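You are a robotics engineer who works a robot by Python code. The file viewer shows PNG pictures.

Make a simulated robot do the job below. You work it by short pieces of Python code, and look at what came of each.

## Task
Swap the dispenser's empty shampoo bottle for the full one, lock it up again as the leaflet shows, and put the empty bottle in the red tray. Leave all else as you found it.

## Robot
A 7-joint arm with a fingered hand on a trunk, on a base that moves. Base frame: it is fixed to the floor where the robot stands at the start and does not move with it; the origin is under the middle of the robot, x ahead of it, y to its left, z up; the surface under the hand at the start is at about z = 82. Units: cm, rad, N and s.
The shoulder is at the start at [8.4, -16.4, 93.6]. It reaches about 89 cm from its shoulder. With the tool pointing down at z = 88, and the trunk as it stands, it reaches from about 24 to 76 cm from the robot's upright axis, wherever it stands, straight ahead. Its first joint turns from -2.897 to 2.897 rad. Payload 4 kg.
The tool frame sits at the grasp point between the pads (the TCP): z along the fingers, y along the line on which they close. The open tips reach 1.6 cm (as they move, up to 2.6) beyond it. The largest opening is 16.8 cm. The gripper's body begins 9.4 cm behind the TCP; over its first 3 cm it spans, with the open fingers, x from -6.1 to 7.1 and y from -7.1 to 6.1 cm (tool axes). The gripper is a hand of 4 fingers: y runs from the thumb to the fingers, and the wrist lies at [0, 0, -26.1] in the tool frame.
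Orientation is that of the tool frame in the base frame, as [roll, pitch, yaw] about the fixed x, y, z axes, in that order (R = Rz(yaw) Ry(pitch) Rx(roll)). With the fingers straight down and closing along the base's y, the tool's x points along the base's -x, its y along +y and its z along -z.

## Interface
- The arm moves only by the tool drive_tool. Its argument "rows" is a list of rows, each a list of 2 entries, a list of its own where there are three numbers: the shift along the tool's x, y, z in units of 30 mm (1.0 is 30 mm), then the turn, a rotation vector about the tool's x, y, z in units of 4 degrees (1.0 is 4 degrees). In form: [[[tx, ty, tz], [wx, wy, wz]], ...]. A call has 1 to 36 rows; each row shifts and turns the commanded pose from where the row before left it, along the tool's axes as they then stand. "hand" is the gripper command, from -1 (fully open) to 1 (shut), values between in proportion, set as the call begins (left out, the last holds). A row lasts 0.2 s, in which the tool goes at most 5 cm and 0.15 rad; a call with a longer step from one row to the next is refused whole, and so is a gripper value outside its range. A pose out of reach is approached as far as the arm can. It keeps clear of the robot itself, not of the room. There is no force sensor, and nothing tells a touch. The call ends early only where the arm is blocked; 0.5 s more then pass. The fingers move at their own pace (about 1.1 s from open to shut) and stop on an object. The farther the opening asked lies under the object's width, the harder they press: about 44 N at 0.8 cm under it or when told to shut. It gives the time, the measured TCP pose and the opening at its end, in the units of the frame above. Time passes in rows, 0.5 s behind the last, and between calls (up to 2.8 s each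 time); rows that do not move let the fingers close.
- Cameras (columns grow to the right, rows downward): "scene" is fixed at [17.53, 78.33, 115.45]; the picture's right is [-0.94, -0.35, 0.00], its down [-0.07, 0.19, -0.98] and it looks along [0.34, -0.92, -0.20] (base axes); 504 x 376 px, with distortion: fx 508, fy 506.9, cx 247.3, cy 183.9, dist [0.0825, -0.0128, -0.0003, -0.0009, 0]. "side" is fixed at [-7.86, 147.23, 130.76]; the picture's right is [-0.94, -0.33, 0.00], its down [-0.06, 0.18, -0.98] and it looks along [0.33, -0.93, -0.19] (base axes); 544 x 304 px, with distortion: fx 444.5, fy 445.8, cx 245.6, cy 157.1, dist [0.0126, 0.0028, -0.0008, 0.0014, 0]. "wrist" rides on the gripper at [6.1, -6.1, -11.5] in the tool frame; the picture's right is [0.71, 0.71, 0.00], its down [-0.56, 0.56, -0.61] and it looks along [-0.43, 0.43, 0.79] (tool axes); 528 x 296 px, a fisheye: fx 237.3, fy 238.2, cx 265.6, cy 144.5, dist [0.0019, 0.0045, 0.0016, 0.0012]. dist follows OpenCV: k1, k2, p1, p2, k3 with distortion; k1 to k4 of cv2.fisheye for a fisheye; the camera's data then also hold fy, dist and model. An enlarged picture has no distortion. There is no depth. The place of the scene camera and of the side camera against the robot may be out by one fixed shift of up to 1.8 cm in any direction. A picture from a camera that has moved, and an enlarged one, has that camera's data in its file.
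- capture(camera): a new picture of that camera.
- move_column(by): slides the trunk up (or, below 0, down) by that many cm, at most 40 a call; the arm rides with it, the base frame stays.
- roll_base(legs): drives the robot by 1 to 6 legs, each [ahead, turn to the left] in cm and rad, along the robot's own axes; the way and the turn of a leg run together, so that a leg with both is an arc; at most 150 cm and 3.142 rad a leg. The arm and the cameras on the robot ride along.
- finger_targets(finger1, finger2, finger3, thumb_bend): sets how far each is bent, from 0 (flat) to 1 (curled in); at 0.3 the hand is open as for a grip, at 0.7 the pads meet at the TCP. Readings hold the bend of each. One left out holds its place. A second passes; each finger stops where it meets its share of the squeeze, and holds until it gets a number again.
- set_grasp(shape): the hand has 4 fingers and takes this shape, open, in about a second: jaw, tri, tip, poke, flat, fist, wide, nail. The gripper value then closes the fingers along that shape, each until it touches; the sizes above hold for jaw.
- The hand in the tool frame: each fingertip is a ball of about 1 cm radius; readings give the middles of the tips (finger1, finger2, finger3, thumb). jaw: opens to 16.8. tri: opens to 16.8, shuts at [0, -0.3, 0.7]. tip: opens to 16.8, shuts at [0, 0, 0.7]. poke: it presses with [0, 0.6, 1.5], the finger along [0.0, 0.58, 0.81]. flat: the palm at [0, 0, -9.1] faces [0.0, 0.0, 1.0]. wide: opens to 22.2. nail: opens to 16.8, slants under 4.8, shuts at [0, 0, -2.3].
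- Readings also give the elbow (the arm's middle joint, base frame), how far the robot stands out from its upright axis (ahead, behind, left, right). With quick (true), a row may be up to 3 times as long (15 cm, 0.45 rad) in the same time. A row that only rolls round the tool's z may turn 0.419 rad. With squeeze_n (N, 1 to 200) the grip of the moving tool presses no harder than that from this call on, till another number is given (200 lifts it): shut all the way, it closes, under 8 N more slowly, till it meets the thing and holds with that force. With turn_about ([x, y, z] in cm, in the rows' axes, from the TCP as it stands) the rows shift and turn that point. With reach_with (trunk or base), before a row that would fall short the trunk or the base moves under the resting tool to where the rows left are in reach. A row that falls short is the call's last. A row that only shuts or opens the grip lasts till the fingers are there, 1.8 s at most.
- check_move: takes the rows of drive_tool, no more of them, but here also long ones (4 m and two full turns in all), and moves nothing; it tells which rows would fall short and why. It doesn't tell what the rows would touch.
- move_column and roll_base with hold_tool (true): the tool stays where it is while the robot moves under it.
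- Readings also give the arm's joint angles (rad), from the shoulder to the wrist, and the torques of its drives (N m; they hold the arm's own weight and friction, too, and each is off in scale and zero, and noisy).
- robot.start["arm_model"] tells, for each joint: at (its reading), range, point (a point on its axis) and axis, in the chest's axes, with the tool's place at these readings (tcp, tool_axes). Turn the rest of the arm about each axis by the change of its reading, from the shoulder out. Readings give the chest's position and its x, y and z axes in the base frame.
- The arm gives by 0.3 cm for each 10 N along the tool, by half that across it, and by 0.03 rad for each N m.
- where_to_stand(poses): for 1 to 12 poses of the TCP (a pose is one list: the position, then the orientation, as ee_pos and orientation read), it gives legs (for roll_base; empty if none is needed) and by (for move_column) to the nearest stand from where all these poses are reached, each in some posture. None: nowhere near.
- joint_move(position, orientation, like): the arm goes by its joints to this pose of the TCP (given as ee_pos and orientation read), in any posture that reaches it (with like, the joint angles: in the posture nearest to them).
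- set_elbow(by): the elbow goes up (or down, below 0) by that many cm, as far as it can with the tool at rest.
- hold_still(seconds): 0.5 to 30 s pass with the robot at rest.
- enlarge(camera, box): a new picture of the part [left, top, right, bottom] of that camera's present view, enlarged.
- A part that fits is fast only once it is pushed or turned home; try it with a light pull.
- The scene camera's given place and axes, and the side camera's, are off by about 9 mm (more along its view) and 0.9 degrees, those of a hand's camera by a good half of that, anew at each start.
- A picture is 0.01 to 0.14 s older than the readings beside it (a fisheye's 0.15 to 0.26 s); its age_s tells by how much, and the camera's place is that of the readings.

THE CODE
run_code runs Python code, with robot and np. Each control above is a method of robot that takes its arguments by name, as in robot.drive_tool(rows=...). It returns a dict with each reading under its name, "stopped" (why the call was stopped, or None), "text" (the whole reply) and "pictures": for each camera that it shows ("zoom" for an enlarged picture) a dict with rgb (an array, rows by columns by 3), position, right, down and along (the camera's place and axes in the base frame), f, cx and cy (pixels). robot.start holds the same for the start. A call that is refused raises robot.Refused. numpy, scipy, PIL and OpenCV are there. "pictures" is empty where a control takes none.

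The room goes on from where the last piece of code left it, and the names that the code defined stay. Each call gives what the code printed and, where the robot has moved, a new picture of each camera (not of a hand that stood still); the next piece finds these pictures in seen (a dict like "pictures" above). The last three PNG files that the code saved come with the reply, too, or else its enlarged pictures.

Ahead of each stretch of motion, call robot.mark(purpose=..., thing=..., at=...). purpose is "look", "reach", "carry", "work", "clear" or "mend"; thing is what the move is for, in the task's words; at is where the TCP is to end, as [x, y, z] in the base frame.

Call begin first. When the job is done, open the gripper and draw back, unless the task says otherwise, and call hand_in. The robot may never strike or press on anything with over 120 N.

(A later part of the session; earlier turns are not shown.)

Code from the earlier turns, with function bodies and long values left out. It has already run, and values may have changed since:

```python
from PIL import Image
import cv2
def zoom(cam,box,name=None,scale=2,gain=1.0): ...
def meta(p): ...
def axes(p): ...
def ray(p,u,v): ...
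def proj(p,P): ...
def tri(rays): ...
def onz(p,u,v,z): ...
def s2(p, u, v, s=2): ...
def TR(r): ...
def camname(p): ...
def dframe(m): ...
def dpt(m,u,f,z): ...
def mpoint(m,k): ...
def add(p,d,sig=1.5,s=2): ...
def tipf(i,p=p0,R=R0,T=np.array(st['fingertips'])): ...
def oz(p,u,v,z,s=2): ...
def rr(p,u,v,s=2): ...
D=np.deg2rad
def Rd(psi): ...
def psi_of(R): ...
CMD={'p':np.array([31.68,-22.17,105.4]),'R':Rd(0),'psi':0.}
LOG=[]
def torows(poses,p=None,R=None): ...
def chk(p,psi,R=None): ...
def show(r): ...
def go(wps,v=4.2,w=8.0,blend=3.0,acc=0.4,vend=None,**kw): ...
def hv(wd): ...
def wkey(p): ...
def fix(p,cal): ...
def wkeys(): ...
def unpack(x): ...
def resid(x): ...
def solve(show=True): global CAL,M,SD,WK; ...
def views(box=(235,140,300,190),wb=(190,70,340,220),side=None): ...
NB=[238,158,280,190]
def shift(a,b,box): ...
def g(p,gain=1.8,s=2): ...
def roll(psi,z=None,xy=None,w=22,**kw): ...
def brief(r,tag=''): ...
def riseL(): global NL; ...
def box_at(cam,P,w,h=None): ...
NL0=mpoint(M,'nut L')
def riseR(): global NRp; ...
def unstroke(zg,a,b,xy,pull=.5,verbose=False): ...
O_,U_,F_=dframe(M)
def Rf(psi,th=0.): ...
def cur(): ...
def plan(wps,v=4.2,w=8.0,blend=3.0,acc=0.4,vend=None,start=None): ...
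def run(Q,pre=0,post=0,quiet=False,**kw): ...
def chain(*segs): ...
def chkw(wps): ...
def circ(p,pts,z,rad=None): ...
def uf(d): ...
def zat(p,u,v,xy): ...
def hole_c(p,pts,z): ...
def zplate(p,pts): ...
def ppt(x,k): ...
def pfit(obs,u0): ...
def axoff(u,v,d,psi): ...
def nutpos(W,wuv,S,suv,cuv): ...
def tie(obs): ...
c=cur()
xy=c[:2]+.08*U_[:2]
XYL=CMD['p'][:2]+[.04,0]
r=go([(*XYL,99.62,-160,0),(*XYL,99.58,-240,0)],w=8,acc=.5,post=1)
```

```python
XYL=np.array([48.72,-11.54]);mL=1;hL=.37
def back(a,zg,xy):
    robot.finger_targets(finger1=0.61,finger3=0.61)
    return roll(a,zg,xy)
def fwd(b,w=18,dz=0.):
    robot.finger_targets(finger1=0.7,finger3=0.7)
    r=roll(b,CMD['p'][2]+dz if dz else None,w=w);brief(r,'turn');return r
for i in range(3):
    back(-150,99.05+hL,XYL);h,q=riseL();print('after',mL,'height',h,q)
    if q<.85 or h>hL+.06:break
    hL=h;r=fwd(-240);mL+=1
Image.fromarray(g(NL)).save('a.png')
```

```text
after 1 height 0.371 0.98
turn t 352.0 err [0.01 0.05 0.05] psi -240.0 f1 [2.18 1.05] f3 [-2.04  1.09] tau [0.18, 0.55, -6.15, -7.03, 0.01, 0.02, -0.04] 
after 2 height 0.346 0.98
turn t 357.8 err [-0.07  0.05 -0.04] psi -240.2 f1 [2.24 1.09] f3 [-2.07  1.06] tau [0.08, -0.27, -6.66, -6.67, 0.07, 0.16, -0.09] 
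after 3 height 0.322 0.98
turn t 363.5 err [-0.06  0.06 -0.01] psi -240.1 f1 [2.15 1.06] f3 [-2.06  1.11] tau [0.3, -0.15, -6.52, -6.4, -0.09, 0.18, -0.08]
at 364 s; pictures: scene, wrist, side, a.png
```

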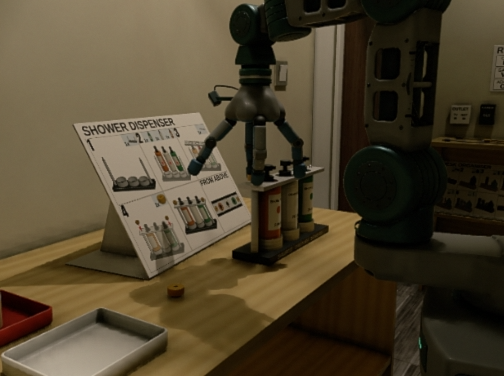

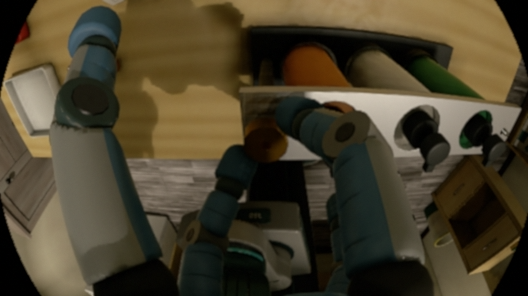

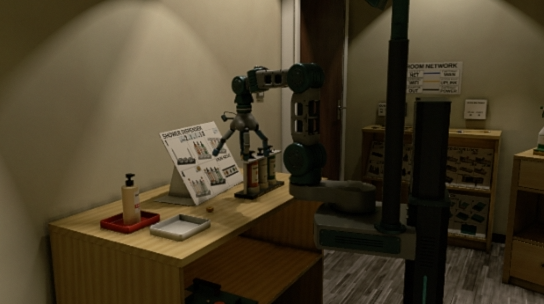

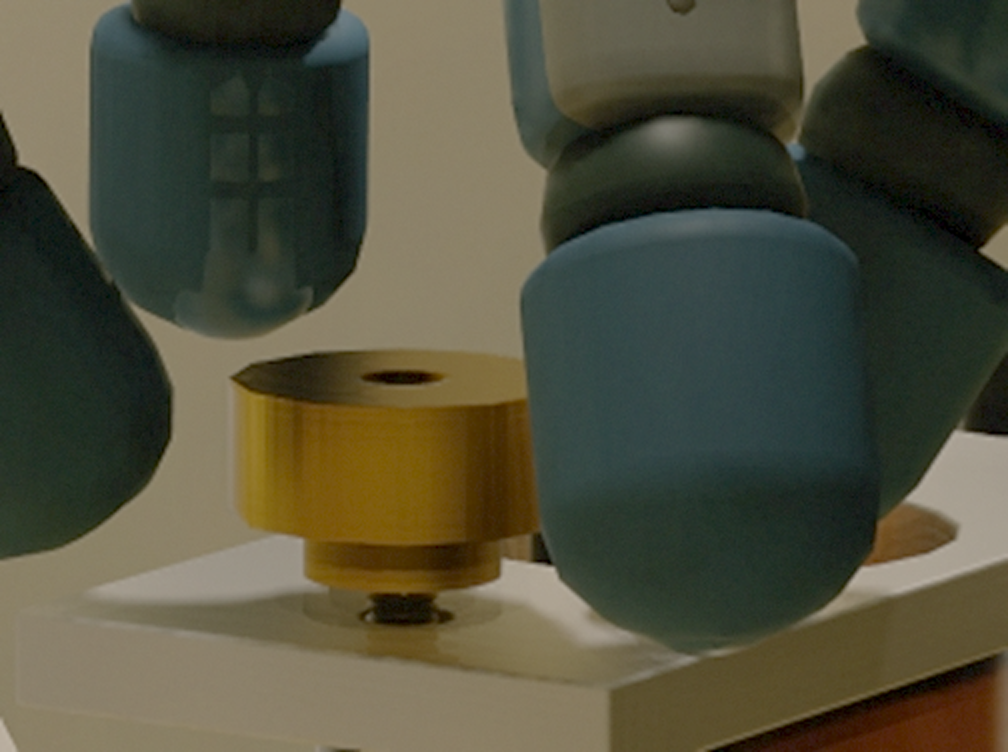

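```python
for i in range(16):
    back(-150,99.03+hL,XYL);h,q=riseL();print('after',mL,'height',h,q)
    if q<.85 or h>hL-.008 or h<0.03: hL=h;break
    hL=h;r=fwd(-240,dz=.18 if h<.16 else 0);mL+=1
    if abs(r['joint torques'][6]+.08)>.15 or r['stopped']:break
Image.fromarray(g(NL)).save('a.png');zoom('wrist',[190,70,340,220],'b.png',2,1.6);
```

```text
after 4 height 0.295 0.99
turn t 369.4 err [-0.04  0.09  0.02] psi -239.9 f1 [2.22 1.11] f3 [-2.09  1.05] tau [-0.41, 0.29, -6.07, -6.84, 0.08, 0.17, -0.05] 
after 5 height 0.271 0.99
turn t 375.2 err [-0.04 -0.04  0.05] psi -239.9 f1 [2.19 1.06] f3 [-2.06  1.12] tau [0.08, 0.22, -6.45, -7.4, -0.1, -0.06, -0.03] 
after 6 height 0.257 0.98
turn t 381.1 err [0.01 0.03 0.17] psi -240.0 f1 [2.21 1.16] f3 [-2.01  1.11] tau [-0.16, 0.4, -6.37, -6.93, -0.06, 0.16, -0.04] 
after 7 height 0.232 0.98
turn t 387.0 err [0.03 0.02 0.15] psi -239.8 f1 [2.2  1.15] f3 [-2.09  0.98] tau [0.51, 0.55, -6.23, -6.77, 0.08, 0.36, -0.02] 
after 8 height 0.21 0.98
turn t 392.7 err [-0.04 -0.03  0.17] psi -240.2 f1 [2.14 1.1 ] f3 [-2.07  1.09] tau [-0.28, -0.3, -6.37, -6.97, 0.12, 0.28, -0.12] 
after 9 height 0.183 0.99
turn t 398.5 err [-0.05 -0.01  0.17] psi -240.1 f1 [2.2  1.06] f3 [-2.1   1.18] tau [-0.45, 0.15, -6.29, -6.8, 0.1, 0.19, -0.06] 
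after 10 height 0.159 0.99
turn t 404.2 err [-0.06 -0.11 -0.03] psi -240.0 f1 [2.21 1.07] f3 [-2.05  1.18] tau [-0.2, -0.08, -6.77, -6.46, -0.02, 0.08, -0.11] 
after 11 height 0.136 0.99
turn t 410.2 err [-0.13  0.06  0.03] psi -240.3 f1 [2.14 1.11] f3 [-2.15  1.07] tau [-0.47, -0.66, -7.21, -7.01, -0.09, -0.15, -0.11] 
after 12 height 0.114 0.99
turn t 416.0 err [-0.07  0.02  0.1 ] psi -240.1 f1 [2.14 1.05] f3 [-2.16  1.09] tau [-0.21, -0.2, -6.55, -6.72, 0.08, 0.15, -0.1] 
after 13 height 0.098 0.99
turn t 422.0 err [-0.02  0.01  0.16] psi -239.9 f1 [2.22 1.13] f3 [-2.    1.07] tau [0.06, 0.28, -6.56, -7.19, -0.09, 0.1, -0.03] 
after 14 height 0.071 0.99
turn t 427.6 err [0.06 0.01 0.15] psi -239.9 f1 [2.17 1.13] f3 [-2.13  1.06] tau [-0.62, 0.21, -6.89, -7.52, 0.01, 0.24, -0.07] 
after 15 height 0.047 0.99
turn t 433.5 err [ 0.   -0.01  0.22] psi -240.0 f1 [2.24 1.12] f3 [-2.13  1.07] tau [-0.45, -0.36, -6.97, -6.89, 0.02, -0.15, -0.09] 
after 16 height 0.024 0.99
at 436 s; pictures: scene, wrist, side, a.png, b.png
```

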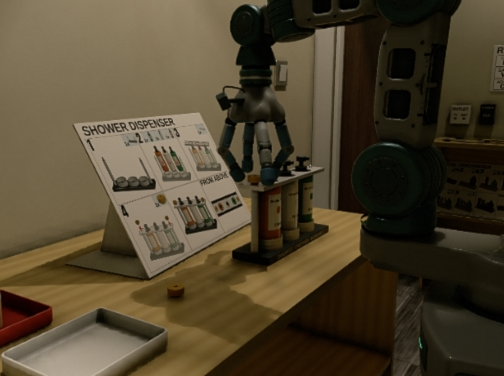

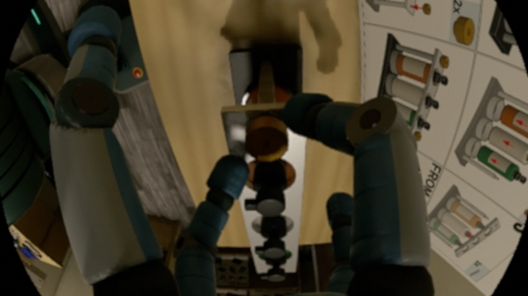

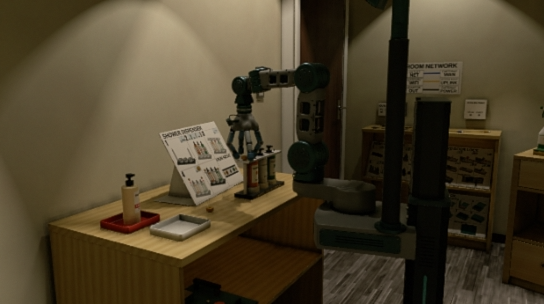

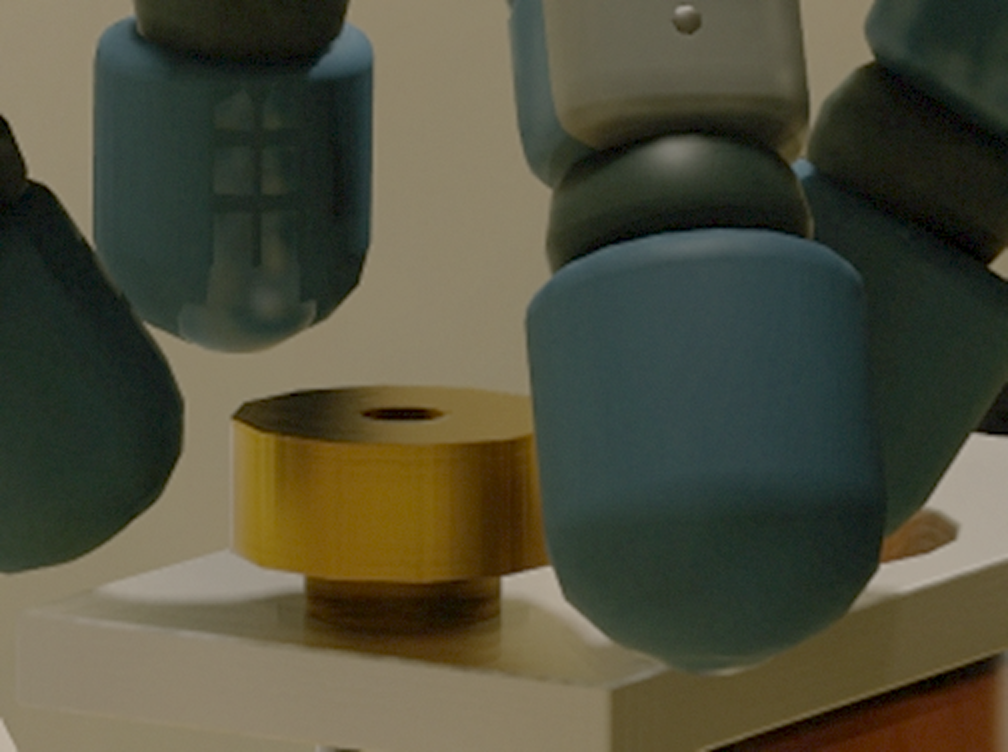

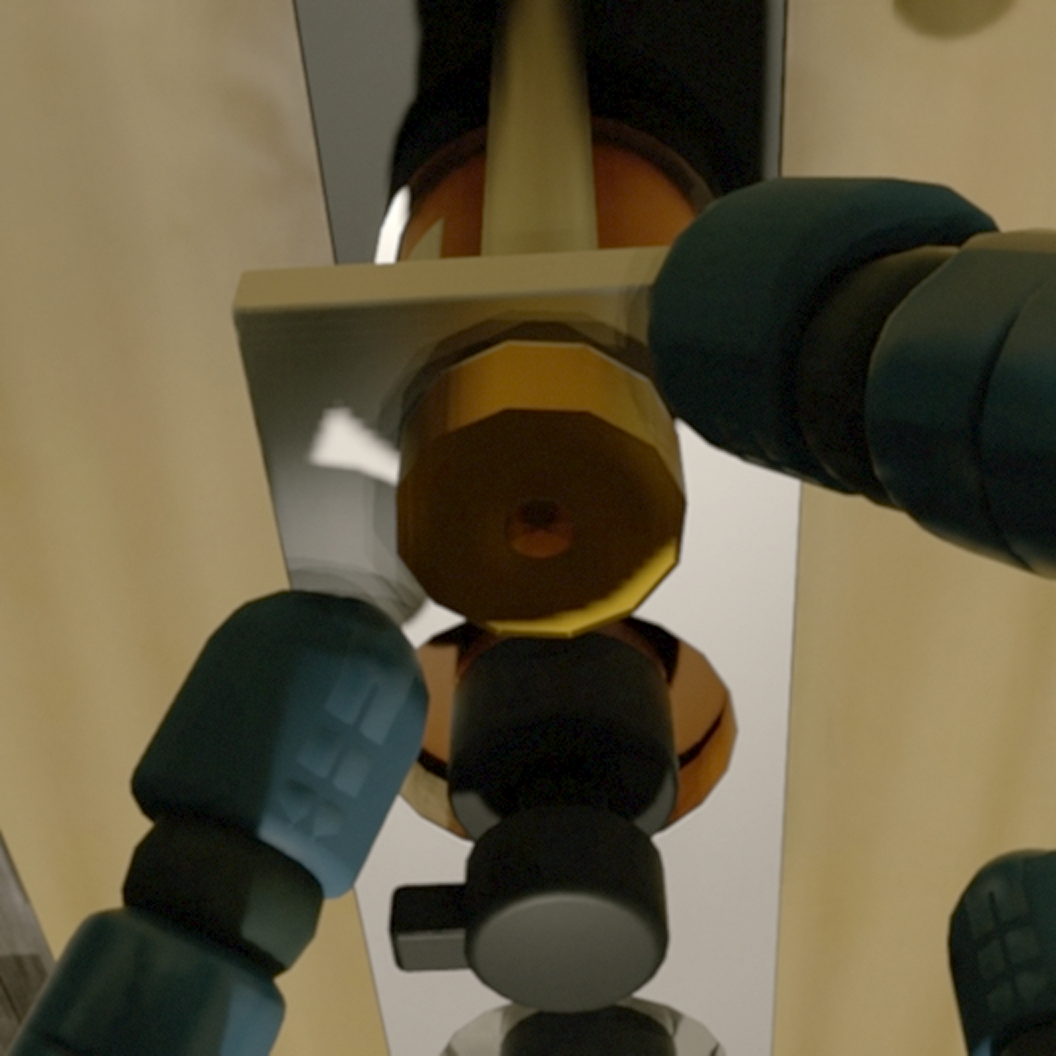

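```python
c=cur();r=go([(c[0]+.04,c[1],c[2]-.1,-150,0)],v=.5,acc=1,quiet=True)
r=robot.finger_targets(finger1=0.7,finger3=0.7)
BB=[228,215,333,270];BASE0=zoom('scene',BB)
def basemove():
    b=zoom('scene',BB);return shift(BASE0,b,(30,420,130,560))[:2],shift(BASE0,b,(900,170,990,290))[:2]
Image.fromarray(g(BASE0)).save('c.png')
for ps in(-205,-222,-240):
    r=roll(ps,w=9);brief(r,ps);print(basemove())
    if r['joint torques'][6]+.08>.2:break
K2=zoom('wrist',[190,70,340,220],'b.png',2,1.6);K1=zoom('scene',NB,'a.png',2,1.8)
```

```text
-205 t 440.1 err [0.09 0.   0.25] psi -205.0 f1 [2.12 1.12] f3 [-2.11  1.15] tau [-0.46, 0.57, -6.38, -6.55, 0.15, 0.33, -0.04] 
((0.25, -0.5), (0.0, 0.0))
-222 t 441.0 err [0.11 0.   0.25] psi -221.9 f1 [2.12 1.12] f3 [-2.11  1.15] tau [-0.59, 0.32, -6.12, -6.84, 0.04, 0.02, -0.04] 
((0.25, -0.25), (0.0, 0.0))
-240 t 441.9 err [0.12 0.   0.23] psi -239.9 f1 [2.12 1.12] f3 [-2.11  1.15] tau [-0.86, 0.0, -5.64, -6.33, -0.03, 0.03, -0.01] 
((0.5, -0.25), (0.0, 0.0))
at 442 s; pictures: scene, wrist, side, c.png, b.png, a.png
```

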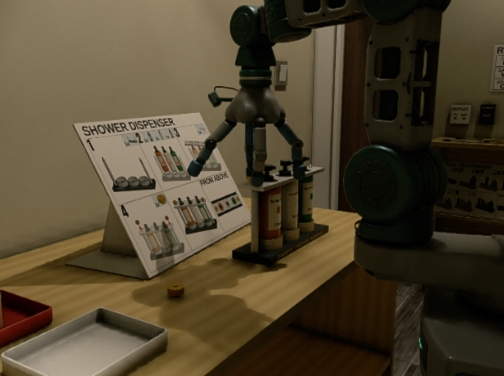

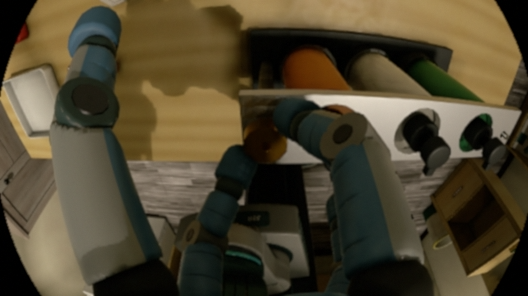

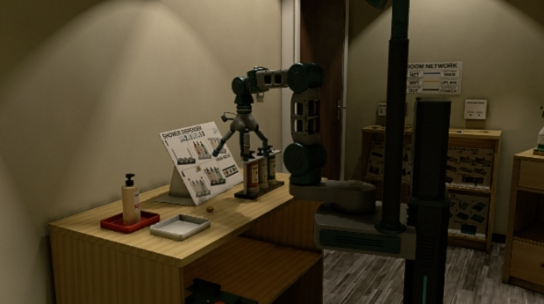

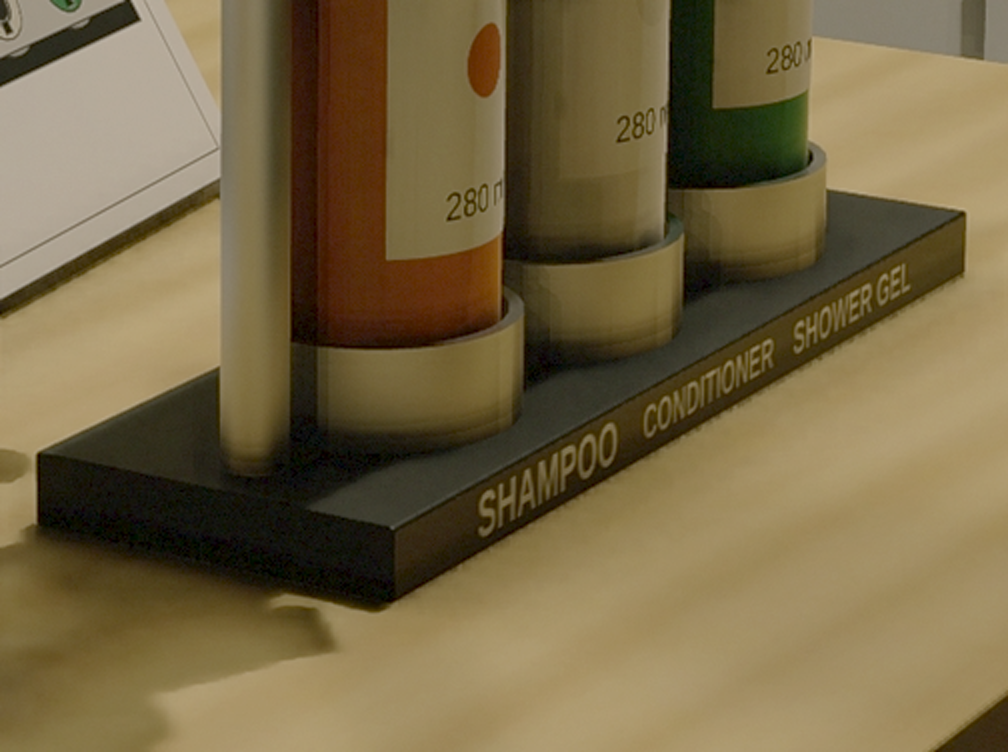

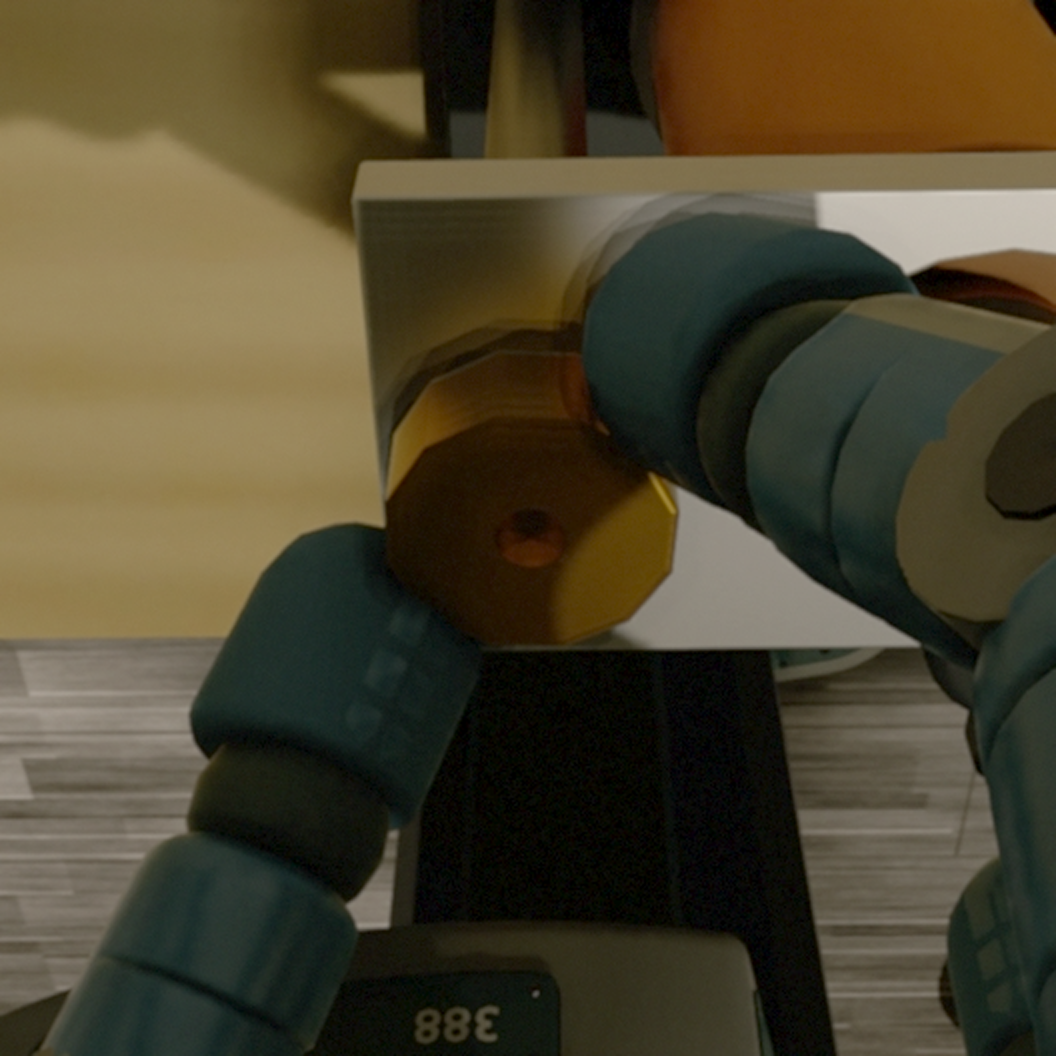

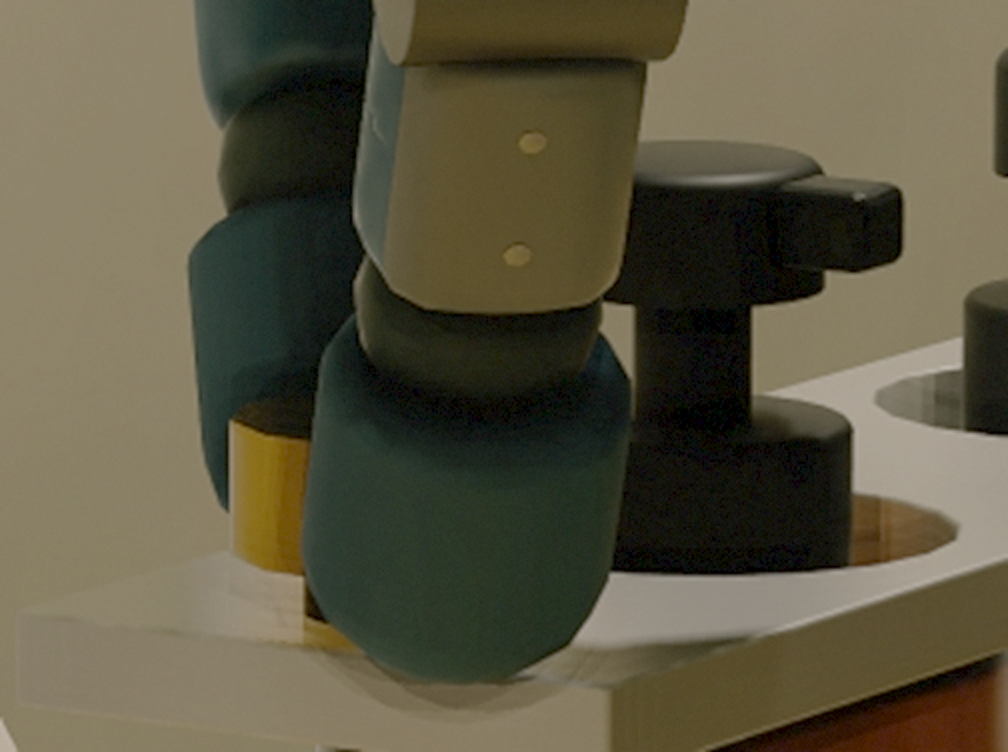

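```python
mL+=1
XYL=np.array([48.68,-11.54])
back(-150,98.95,XYL);h,q=riseL();print('after',mL,'height',h,q)
r=robot.finger_targets(finger1=0.7,finger3=0.7)
strip=[]
for ps in(-165,-180,-200,-220,-240):
    r=roll(ps,w=9,pre=2 if ps==-165 else 0);brief(r,ps);print(basemove())
    strip.append(g(zoom('wrist',[235,115,295,175]),2.2,1))
    if r['joint torques'][6]+.08>.15:break
Image.fromarray(np.hstack(strip)[::2,::2]).save('b.png');K1=zoom('scene',NB,'a.png',2,1.8)
```

```text
after 17 height 0.006 0.98
-165 t 447.4 err [-0.04  0.06  0.27] psi -164.8 f1 [2.03 1.13] f3 [-2.06  1.15] tau [0.02, 0.37, -5.15, -5.74, -0.06, 0.3, -0.04] 
((-1.5, 0.5), (0.0, 0.0))
-180 t 448.3 err [-0.04  0.07  0.29] psi -179.5 f1 [2.03 1.13] f3 [-2.06  1.15] tau [-0.11, -0.09, -5.44, -6.44, 0.14, 0.56, -0.06] 
((0.25, -0.5), (0.0, 0.0))
-200 t 449.4 err [0.02 0.06 0.27] psi -199.6 f1 [2.03 1.13] f3 [-2.05  1.01] tau [-0.02, 0.65, -5.08, -5.99, 0.23, 0.15, 0.02] 
((0.25, -0.5), (0.0, 0.0))
-220 t 450.6 err [0.   0.04 0.28] psi -219.8 f1 [2.26 1.05] f3 [-2.05  1.01] tau [-0.1, 0.53, -6.42, -6.54, 0.02, 0.17, 0.01] 
((0.25, -0.25), (0.0, 0.0))
-240 t 451.7 err [-0.06  0.05  0.26] psi -239.8 f1 [2.26 1.05] f3 [-2.05  1.01] tau [0.26, 0.22, -5.75, -5.39, 0.06, 0.45, -0.1] 
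((0.5, -0.25), (0.0, 0.0))
at 452 s; pictures: scene, wrist, side, b.png, a.png
```

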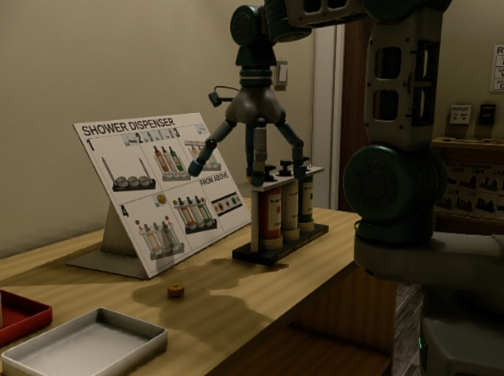

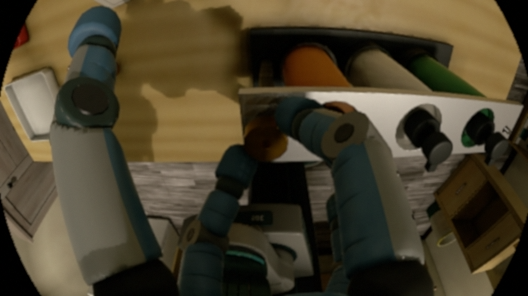

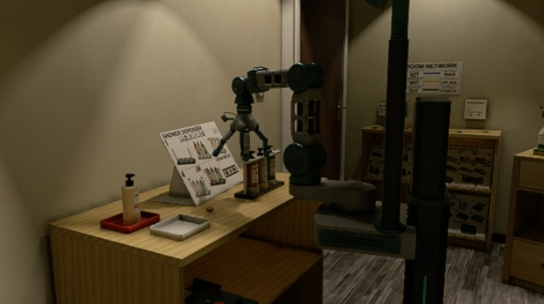

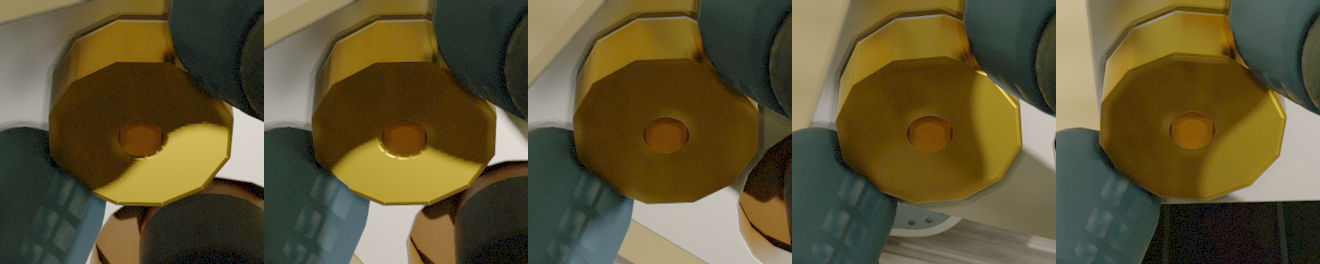

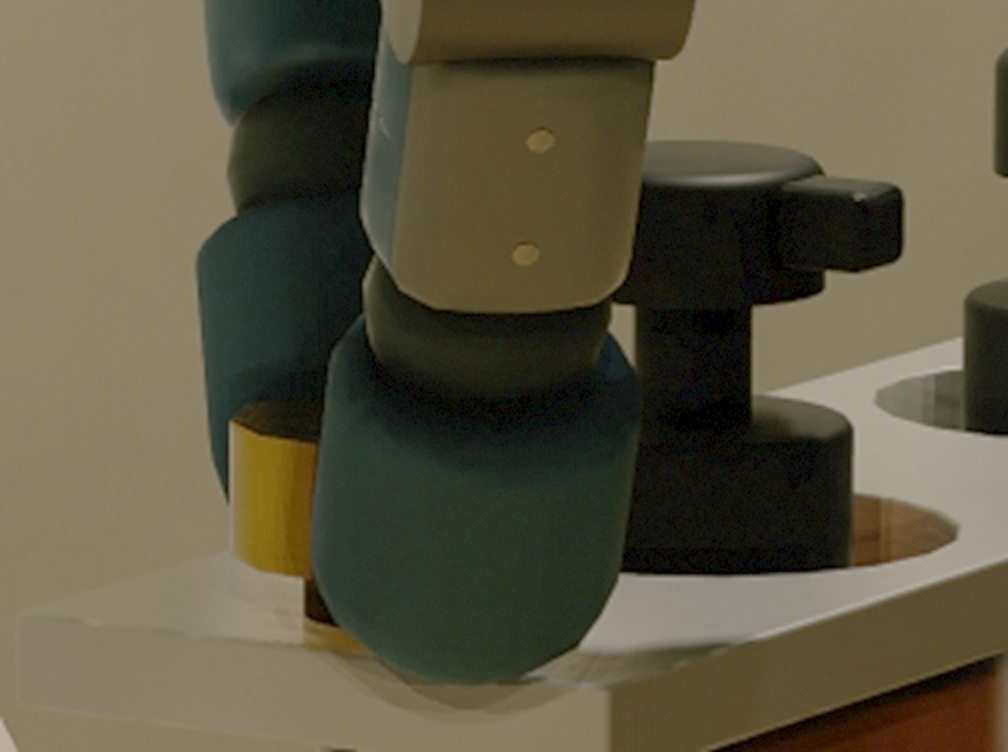

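```python
mL+=1
robot.finger_targets(finger1=0.61,finger3=0.61)
r=roll(-165,98.95,XYL,squeeze_n=30,post=1);h,q=riseL();print('after',mL,'height',h,q)
def phase(W,z,c):
    """phase of the nut's twelve corners in the base frame, degrees modulo 30"""
    im=cv2.GaussianBlur(W['rgb'].astype(np.float32),(0,0),1.0);fw=fix(W,CAL)
    th=np.arange(0,360,1.5);best=None
    gx=np.sqrt((cv2.Sobel(im,cv2.CV_32F,1,0)**2+cv2.Sobel(im,cv2.CV_32F,0,1)**2).sum(2));gx=np.sqrt(gx)
    def sc(x):
        rad=x[3]*np.cos(D(15))/np.cos(D((th-x[2])%30-15))
        uv=proj(fw,np.c_[x[0]+rad*np.cos(D(th)),x[1]+rad*np.sin(D(th)),np.full(len(th),z)]).astype(np.float32)
        return -cv2.remap(gx,uv[:,0:1].copy(),uv[:,1:2].copy(),cv2.INTER_LINEAR).mean()
    from scipy.optimize import minimize
    cand=[(sc(x),x) for x in([c[0]+dx,c[1]+dy,ph,ra] for dx in np.arange(-.2,.21,.025) for dy in np.arange(-.2,.21,.025) for ph in range(0,30,5) for ra in(1.37,1.4))]
    x=min(cand,key=lambda a:a[0])[1];s=minimize(sc,x,method='Nelder-Mead',options=dict(initial_simplex=np.array([x]+[np.array(x)+np.eye(4)[i]*[.01,.01,2,.01] for i in range(4)])))
    return round(s.x[2]%30,1)
NW=[235,115,295,175]
W=zoom('wrist',NW);print('phase open',phase(W,98.5,NL0));strip=[g(W,2.2,1)]
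r=robot.finger_targets(finger1=0.7,finger3=0.7)
for ps in(-177,-189):
    r=roll(ps,w=6,pre=4 if ps==-177 else 0,post=1);brief(r,ps);W=zoom('wrist',NW);print(basemove(),'phase',phase(W,98.5,NL0))
    strip.append(g(W,2.2,1))
    if r['joint torques'][6]+.08>.3:break
Image.fromarray(np.hstack(strip)).save('b.png');K1=zoom('scene',NB,'a.png',2,1.8)
```

```text
after 18 height 0.926 0.15
phase open 25.6
-177 t 457.5 err [-0.07  0.    0.39] psi -176.7 f1 [2.21 1.14] f3 [-1.92  1.09] tau [-0.73, 0.23, -4.98, -5.4, -0.16, -0.07, 0.01] 
((0.25, -0.5), (0.0, 0.0)) phase 16.8
-189 t 458.5 err [-0.03  0.02  0.38] psi -188.7 f1 [2.21 1.14] f3 [-1.91  1.26] tau [-0.42, -0.2, -5.29, -6.11, 0.03, 0.02, 0.0] 
((0.25, -0.25), (0.0, 0.0)) phase 8.4
at 458 s; pictures: scene, wrist, side, b.png, a.png
```

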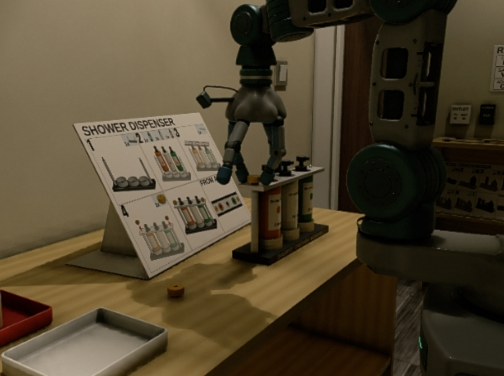

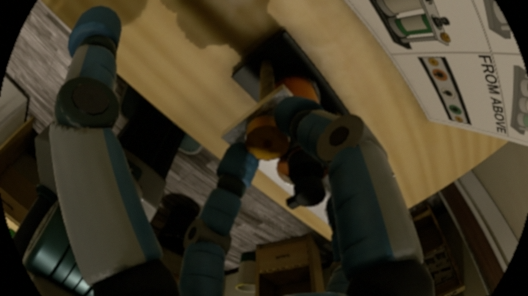

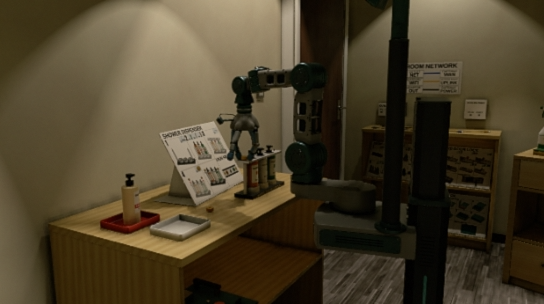

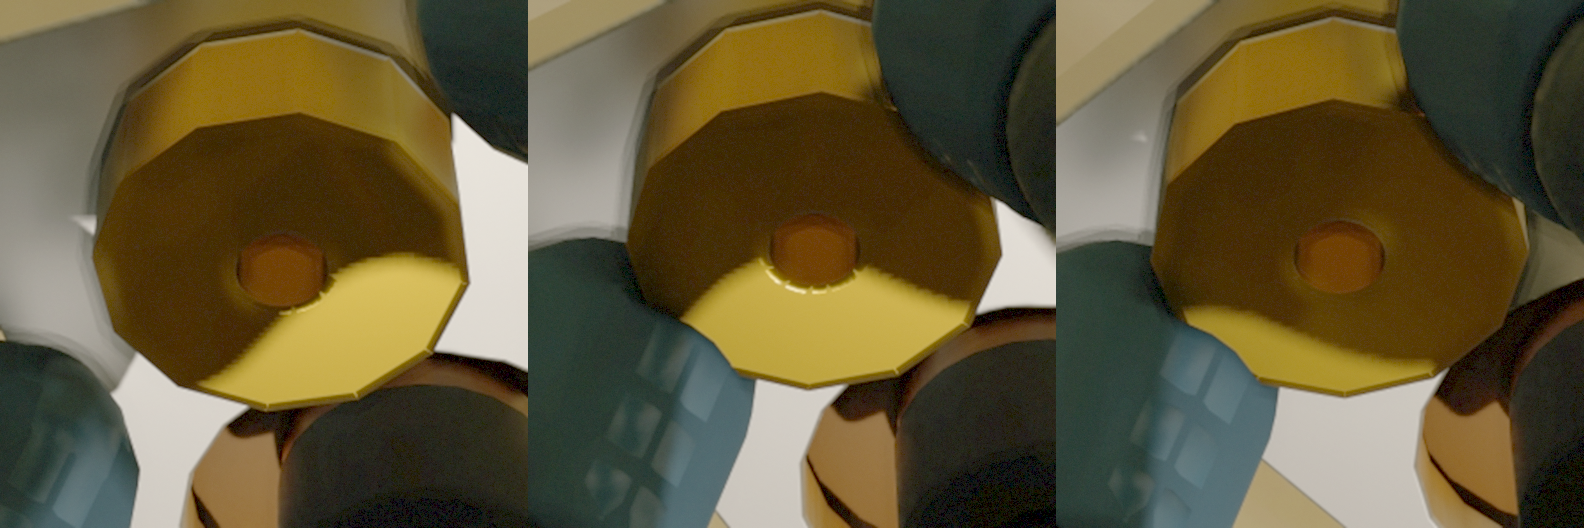

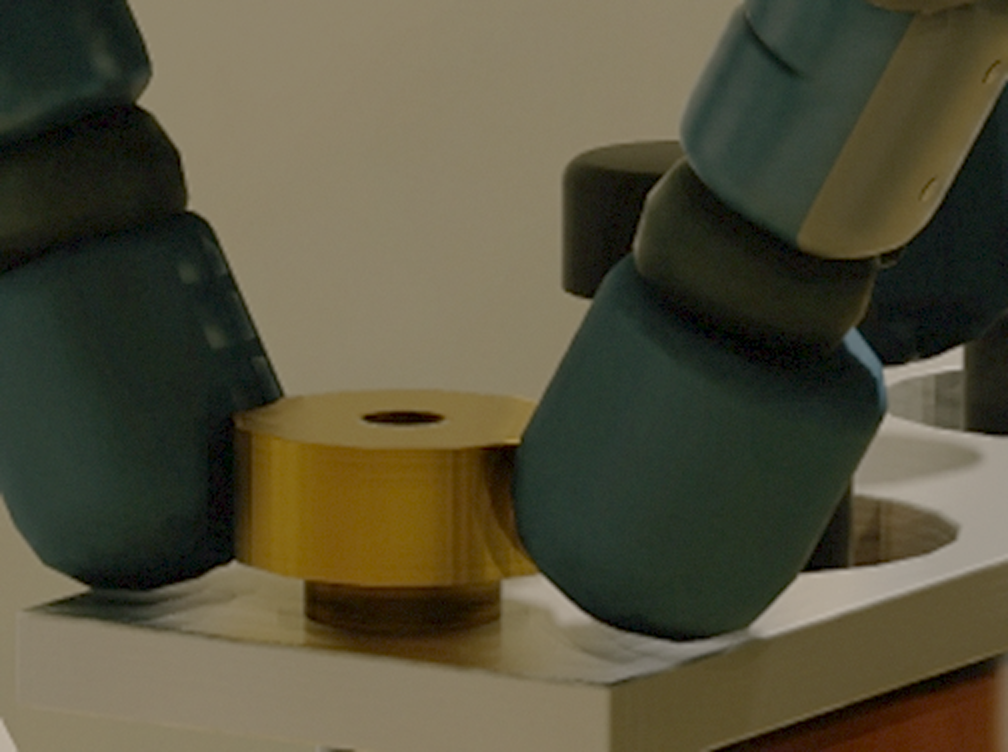

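```python
import inspect
robot.mark(purpose='work',thing='left thumb nut',at=[48.68,-11.54,98.95])
W=zoom('wrist',NW);print('phase before',phase(W,98.5,NL0))
r=roll(-201,w=6,post=1);brief(r,'snug')
print({k:r[k] for k in r if k not in('pictures','text')})
W=zoom('wrist',NW,'w.png',2);print('phase',phase(W,98.5,NL0),basemove())
```

```text
phase before 8.4
snug t 459.3 err [-0.07  0.03  0.37] psi -200.5 f1 [2.24 1.34] f3 [-2.05  1.22] tau [-0.34, 0.27, -5.33, -6.22, 0.16, -0.3, 0.09] 
{'stopped': None, 'time': 459.3, 'ee_pos': [48.61, -11.51, 99.32], 'orientation': [-3.138, -0.001, -0.357], 'gripper_width': 10.08, 'shape': 'fingers', 'bend': [0.62, 0.35, 0.64, 0.15], 'fingertips': [[2.24, 0.06, 1.34], [-0.01, 8.29, 0.6], [-2.05, 0.02, 1.22], [-0.02, -11.18, -0.36]], 'joint angles': [0.038, 0.361, -0.154, 1.944, -0.007, 1.351, 1.534], 'joint torques': [-0.34, 0.27, -5.33, -6.22, 0.16, -0.3, 0.09], 'elbow': [22.45, -0.53, 128.41], "joints allow a turn about the tool's z of": [1.571, -4.887], 'trunk travel left (down, up)': [-50.0, 9.0], 'robot x, y, heading': [-0.46, 0.19, 0.003], 'stands out': [59.2, 25.5, 26.7, 26.7], 'chest position': [-0.14, -0.0, 101.61], 'chest axes': [[1.0, 0.0001, 0.0002], [-0.0001, 1.0, -0.0002], [-0.0002, 0.0002, 1.0]]}
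phase 0.5 ((0.25, -0.5), (0.0, 0.0))
at 459 s; pictures: scene, wrist, side, w.png
```

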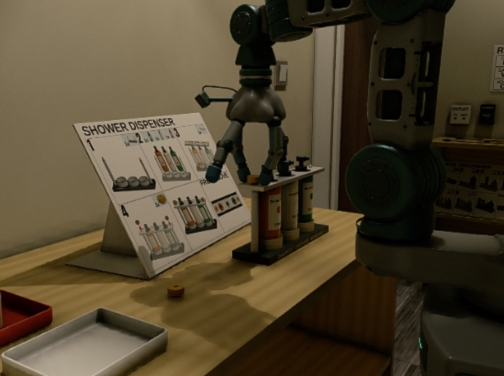

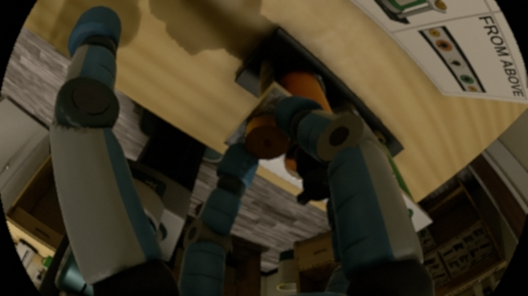

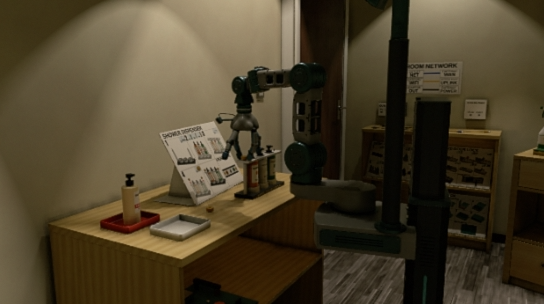

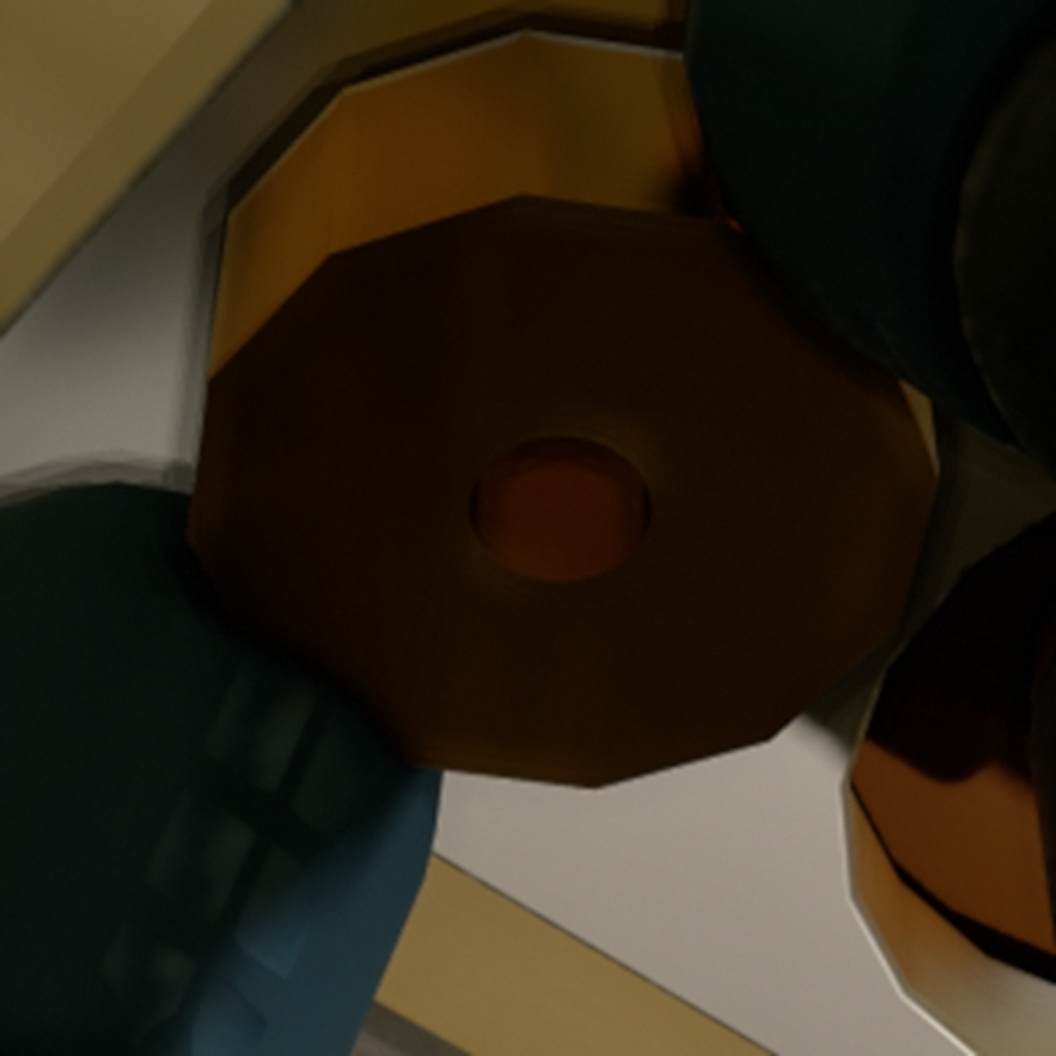

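```python
print(len(LOG))
for i,l in enumerate(LOG[:30]):
    print(i,l.get('time'),l.get('ee_pos'),l.get('orientation'),l.get('bend'),l.get('joint torques')[-1] if l.get('joint torques') else None)
print('...')
for i,l in enumerate(LOG[-14:]):
    print(i,l.get('time'),l.get('ee_pos'),l.get('orientation'),l.get('bend'),l.get('joint torques')[-1] if l.get('joint torques') else None)
zoom('scene',NB,'nb.png',2,1.6);zoom('scene',[110,165,250,280],'leaf.png',2,1.5)
```

```text
187
0 0.9 [31.63, -22.18, 105.33] [3.141, 0.001, -3.141] [0.08, 0.3, 0.08, 0.3] -0.09
1 5.5 [48.76, -11.2, 103.24] [-3.138, 0.002, 0.521] [0.04, 0.6, 0.04, 0.59] -0.07
2 6.8 [48.74, -11.2, 103.26] [-3.137, 0.004, 0.523] [0.04, 0.6, 0.3, 0.59] -0.08
3 8.0 [48.79, -11.49, 98.78] [-3.139, 0.004, 0.523] [0.04, 0.6, 0.35, 0.59] -0.07
4 9.3 [48.75, -11.39, 98.93] [-3.135, 0.002, 0.523] [0.04, 0.63, 0.35, 0.68] -0.12
5 10.6 [48.7, -11.63, 98.79] [-3.137, 0.004, 0.521] [0.04, 0.65, 0.35, 0.65] -0.15
6 11.9 [48.74, -11.55, 99.17] [3.139, 0.0, 0.526] [0.26, 0.57, 0.49, 0.31] -0.12
7 13.2 [48.72, -11.64, 99.56] [-3.141, 0.001, 0.523] [0.45, 0.43, 0.6, 0.16] -0.09
8 14.0 [48.72, -11.63, 99.56] [-3.141, 0.001, 0.523] [0.49, 0.37, 0.6, 0.16] -0.09
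9 16.1 [48.71, -11.51, 99.5] [-3.14, -0.002, -1.051] [0.58, 0.35, 0.6, 0.16] -0.11
10 16.8 [48.77, -11.45, 99.02] [-3.14, -0.003, -1.046] [0.6, 0.35, 0.6, 0.16] -0.1
11 18.1 [48.77, -11.45, 99.07] [-3.14, -0.005, -1.046] [0.64, 0.35, 0.63, 0.16] -0.09
12 20.2 [48.73, -11.5, 99.19] [-3.14, -0.002, -0.26] [0.63, 0.35, 0.63, 0.16] -0.14
13 22.1 [48.73, -11.43, 99.37] [3.14, 0.004, 0.526] [0.63, 0.35, 0.63, 0.16] -0.11
14 25.0 [48.65, -11.68, 99.04] [3.141, -0.004, -1.053] [0.61, 0.35, 0.61, 0.16] -0.12
15 28.0 [48.75, -11.62, 99.41] [3.139, -0.004, 0.527] [0.63, 0.35, 0.63, 0.16] -0.07
16 31.0 [48.75, -11.57, 98.95] [-3.141, 0.002, -1.049] [0.61, 0.35, 0.61, 0.16] -0.11
17 33.8 [48.64, -11.56, 99.57] [3.137, -0.002, 0.527] [0.63, 0.35, 0.63, 0.16] -0.12
18 36.7 [48.71, -11.71, 99.03] [-3.141, -0.001, -1.053] [0.61, 0.35, 0.61, 0.16] -0.1
19 39.5 [48.73, -11.68, 99.52] [3.14, -0.001, 0.529] [0.63, 0.35, 0.63, 0.16] -0.11
20 42.5 [48.81, -11.6, 99.05] [-3.14, 0.002, -1.053] [0.61, 0.35, 0.61, 0.16] -0.09
21 45.3 [48.75, -11.52, 99.48] [3.139, 0.003, 0.526] [0.63, 0.35, 0.63, 0.16] -0.07
22 48.2 [48.8, -11.48, 98.99] [-3.139, 0.004, -1.053] [0.61, 0.35, 0.61, 0.16] -0.12
23 51.2 [48.6, -11.35, 99.53] [3.141, 0.002, 0.527] [0.63, 0.35, 0.63, 0.16] -0.07
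24 54.1 [48.84, -11.52, 99.13] [-3.138, 0.002, -1.056] [0.61, 0.35, 0.61, 0.16] -0.09
25 56.9 [48.64, -11.62, 99.49] [3.14, 0.003, 0.526] [0.63, 0.35, 0.63, 0.16] -0.12
26 59.7 [48.82, -11.64, 99.04] [3.14, -0.002, -1.052] [0.61, 0.35, 0.61, 0.16] -0.09
27 62.5 [48.77, -11.47, 99.35] [3.141, 0.003, 0.53] [0.63, 0.35, 0.63, 0.16] -0.13
28 65.3 [48.73, -11.57, 99.08] [-3.136, 0.004, -1.054] [0.61, 0.35, 0.61, 0.16] -0.11
29 68.2 [48.73, -11.37, 99.56] [3.139, 0.003, 0.528] [0.63, 0.35, 0.63, 0.16] -0.04
...
0 436.8 [48.7, -11.53, 99.15] [-3.138, -0.001, 0.525] [0.61, 0.35, 0.61, 0.15] -0.03
1 440.1 [48.85, -11.54, 99.23] [-3.138, 0.001, -0.436] [0.63, 0.35, 0.63, 0.15] -0.04
2 441.0 [48.87, -11.54, 99.23] [-3.139, -0.003, -0.732] [0.63, 0.35, 0.63, 0.15] -0.04
3 441.9 [48.88, -11.54, 99.21] [-3.139, -0.004, -1.046] [0.63, 0.35, 0.63, 0.15] -0.01
4 444.8 [48.55, -11.5, 99.13] [3.14, -0.001, 0.531] [0.62, 0.35, 0.61, 0.15] -0.04
5 447.4 [48.64, -11.48, 99.22] [3.137, -0.005, 0.265] [0.63, 0.35, 0.64, 0.15] -0.04
6 448.3 [48.64, -11.47, 99.24] [3.139, -0.001, 0.008] [0.63, 0.35, 0.64, 0.15] -0.06
7 449.4 [48.7, -11.48, 99.22] [3.139, -0.001, -0.342] [0.63, 0.35, 0.63, 0.15] 0.02
8 450.6 [48.68, -11.5, 99.23] [-3.139, -0.002, -0.695] [0.63, 0.35, 0.63, 0.15] 0.01
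9 451.7 [48.62, -11.49, 99.21] [-3.136, -0.005, -1.043] [0.63, 0.35, 0.63, 0.15] -0.1
10 454.5 [48.63, -11.59, 99.28] [3.141, -0.003, 0.269] [0.61, 0.35, 0.61, 0.15] -0.06
11 457.5 [48.61, -11.54, 99.34] [3.14, -0.003, 0.058] [0.62, 0.35, 0.64, 0.15] 0.01
12 458.5 [48.65, -11.52, 99.33] [3.141, 0.003, -0.151] [0.62, 0.35, 0.64, 0.15] 0.0
13 459.3 [48.61, -11.51, 99.32] [-3.138, -0.001, -0.357] [0.62, 0.35, 0.64, 0.15] 0.09
at 459 s; pictures: nb.png, leaf.png
```

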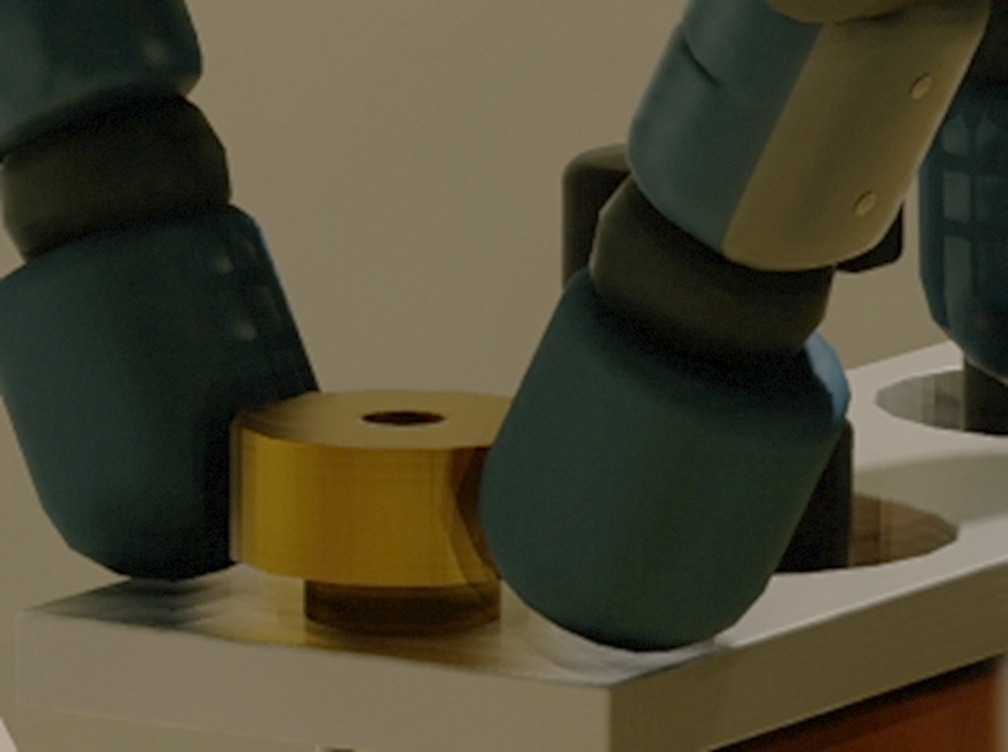

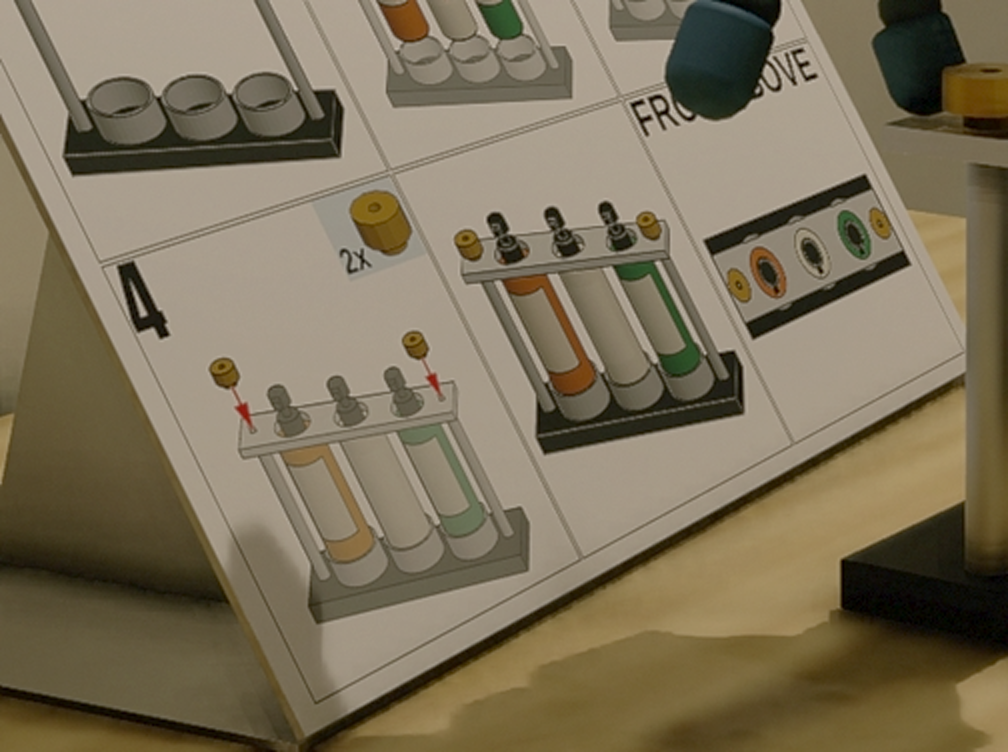

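```python
r=roll(-213,w=6,post=1);brief(r,'snug')
W=zoom('wrist',NW,'w.png',2);print('phase',phase(W,98.5,NL0),basemove())
```

```text
snug t 460.2 err [-0.07  0.04  0.36] psi -212.2 f1 [2.24 1.34] f3 [-2.05  1.22] tau [0.31, 1.1, -4.87, -4.99, 0.35, 0.12, 0.05] 
phase 24.6 ((0.5, -0.5), (0.0, 0.0))
at 460 s; pictures: scene, wrist, side, w.png
```

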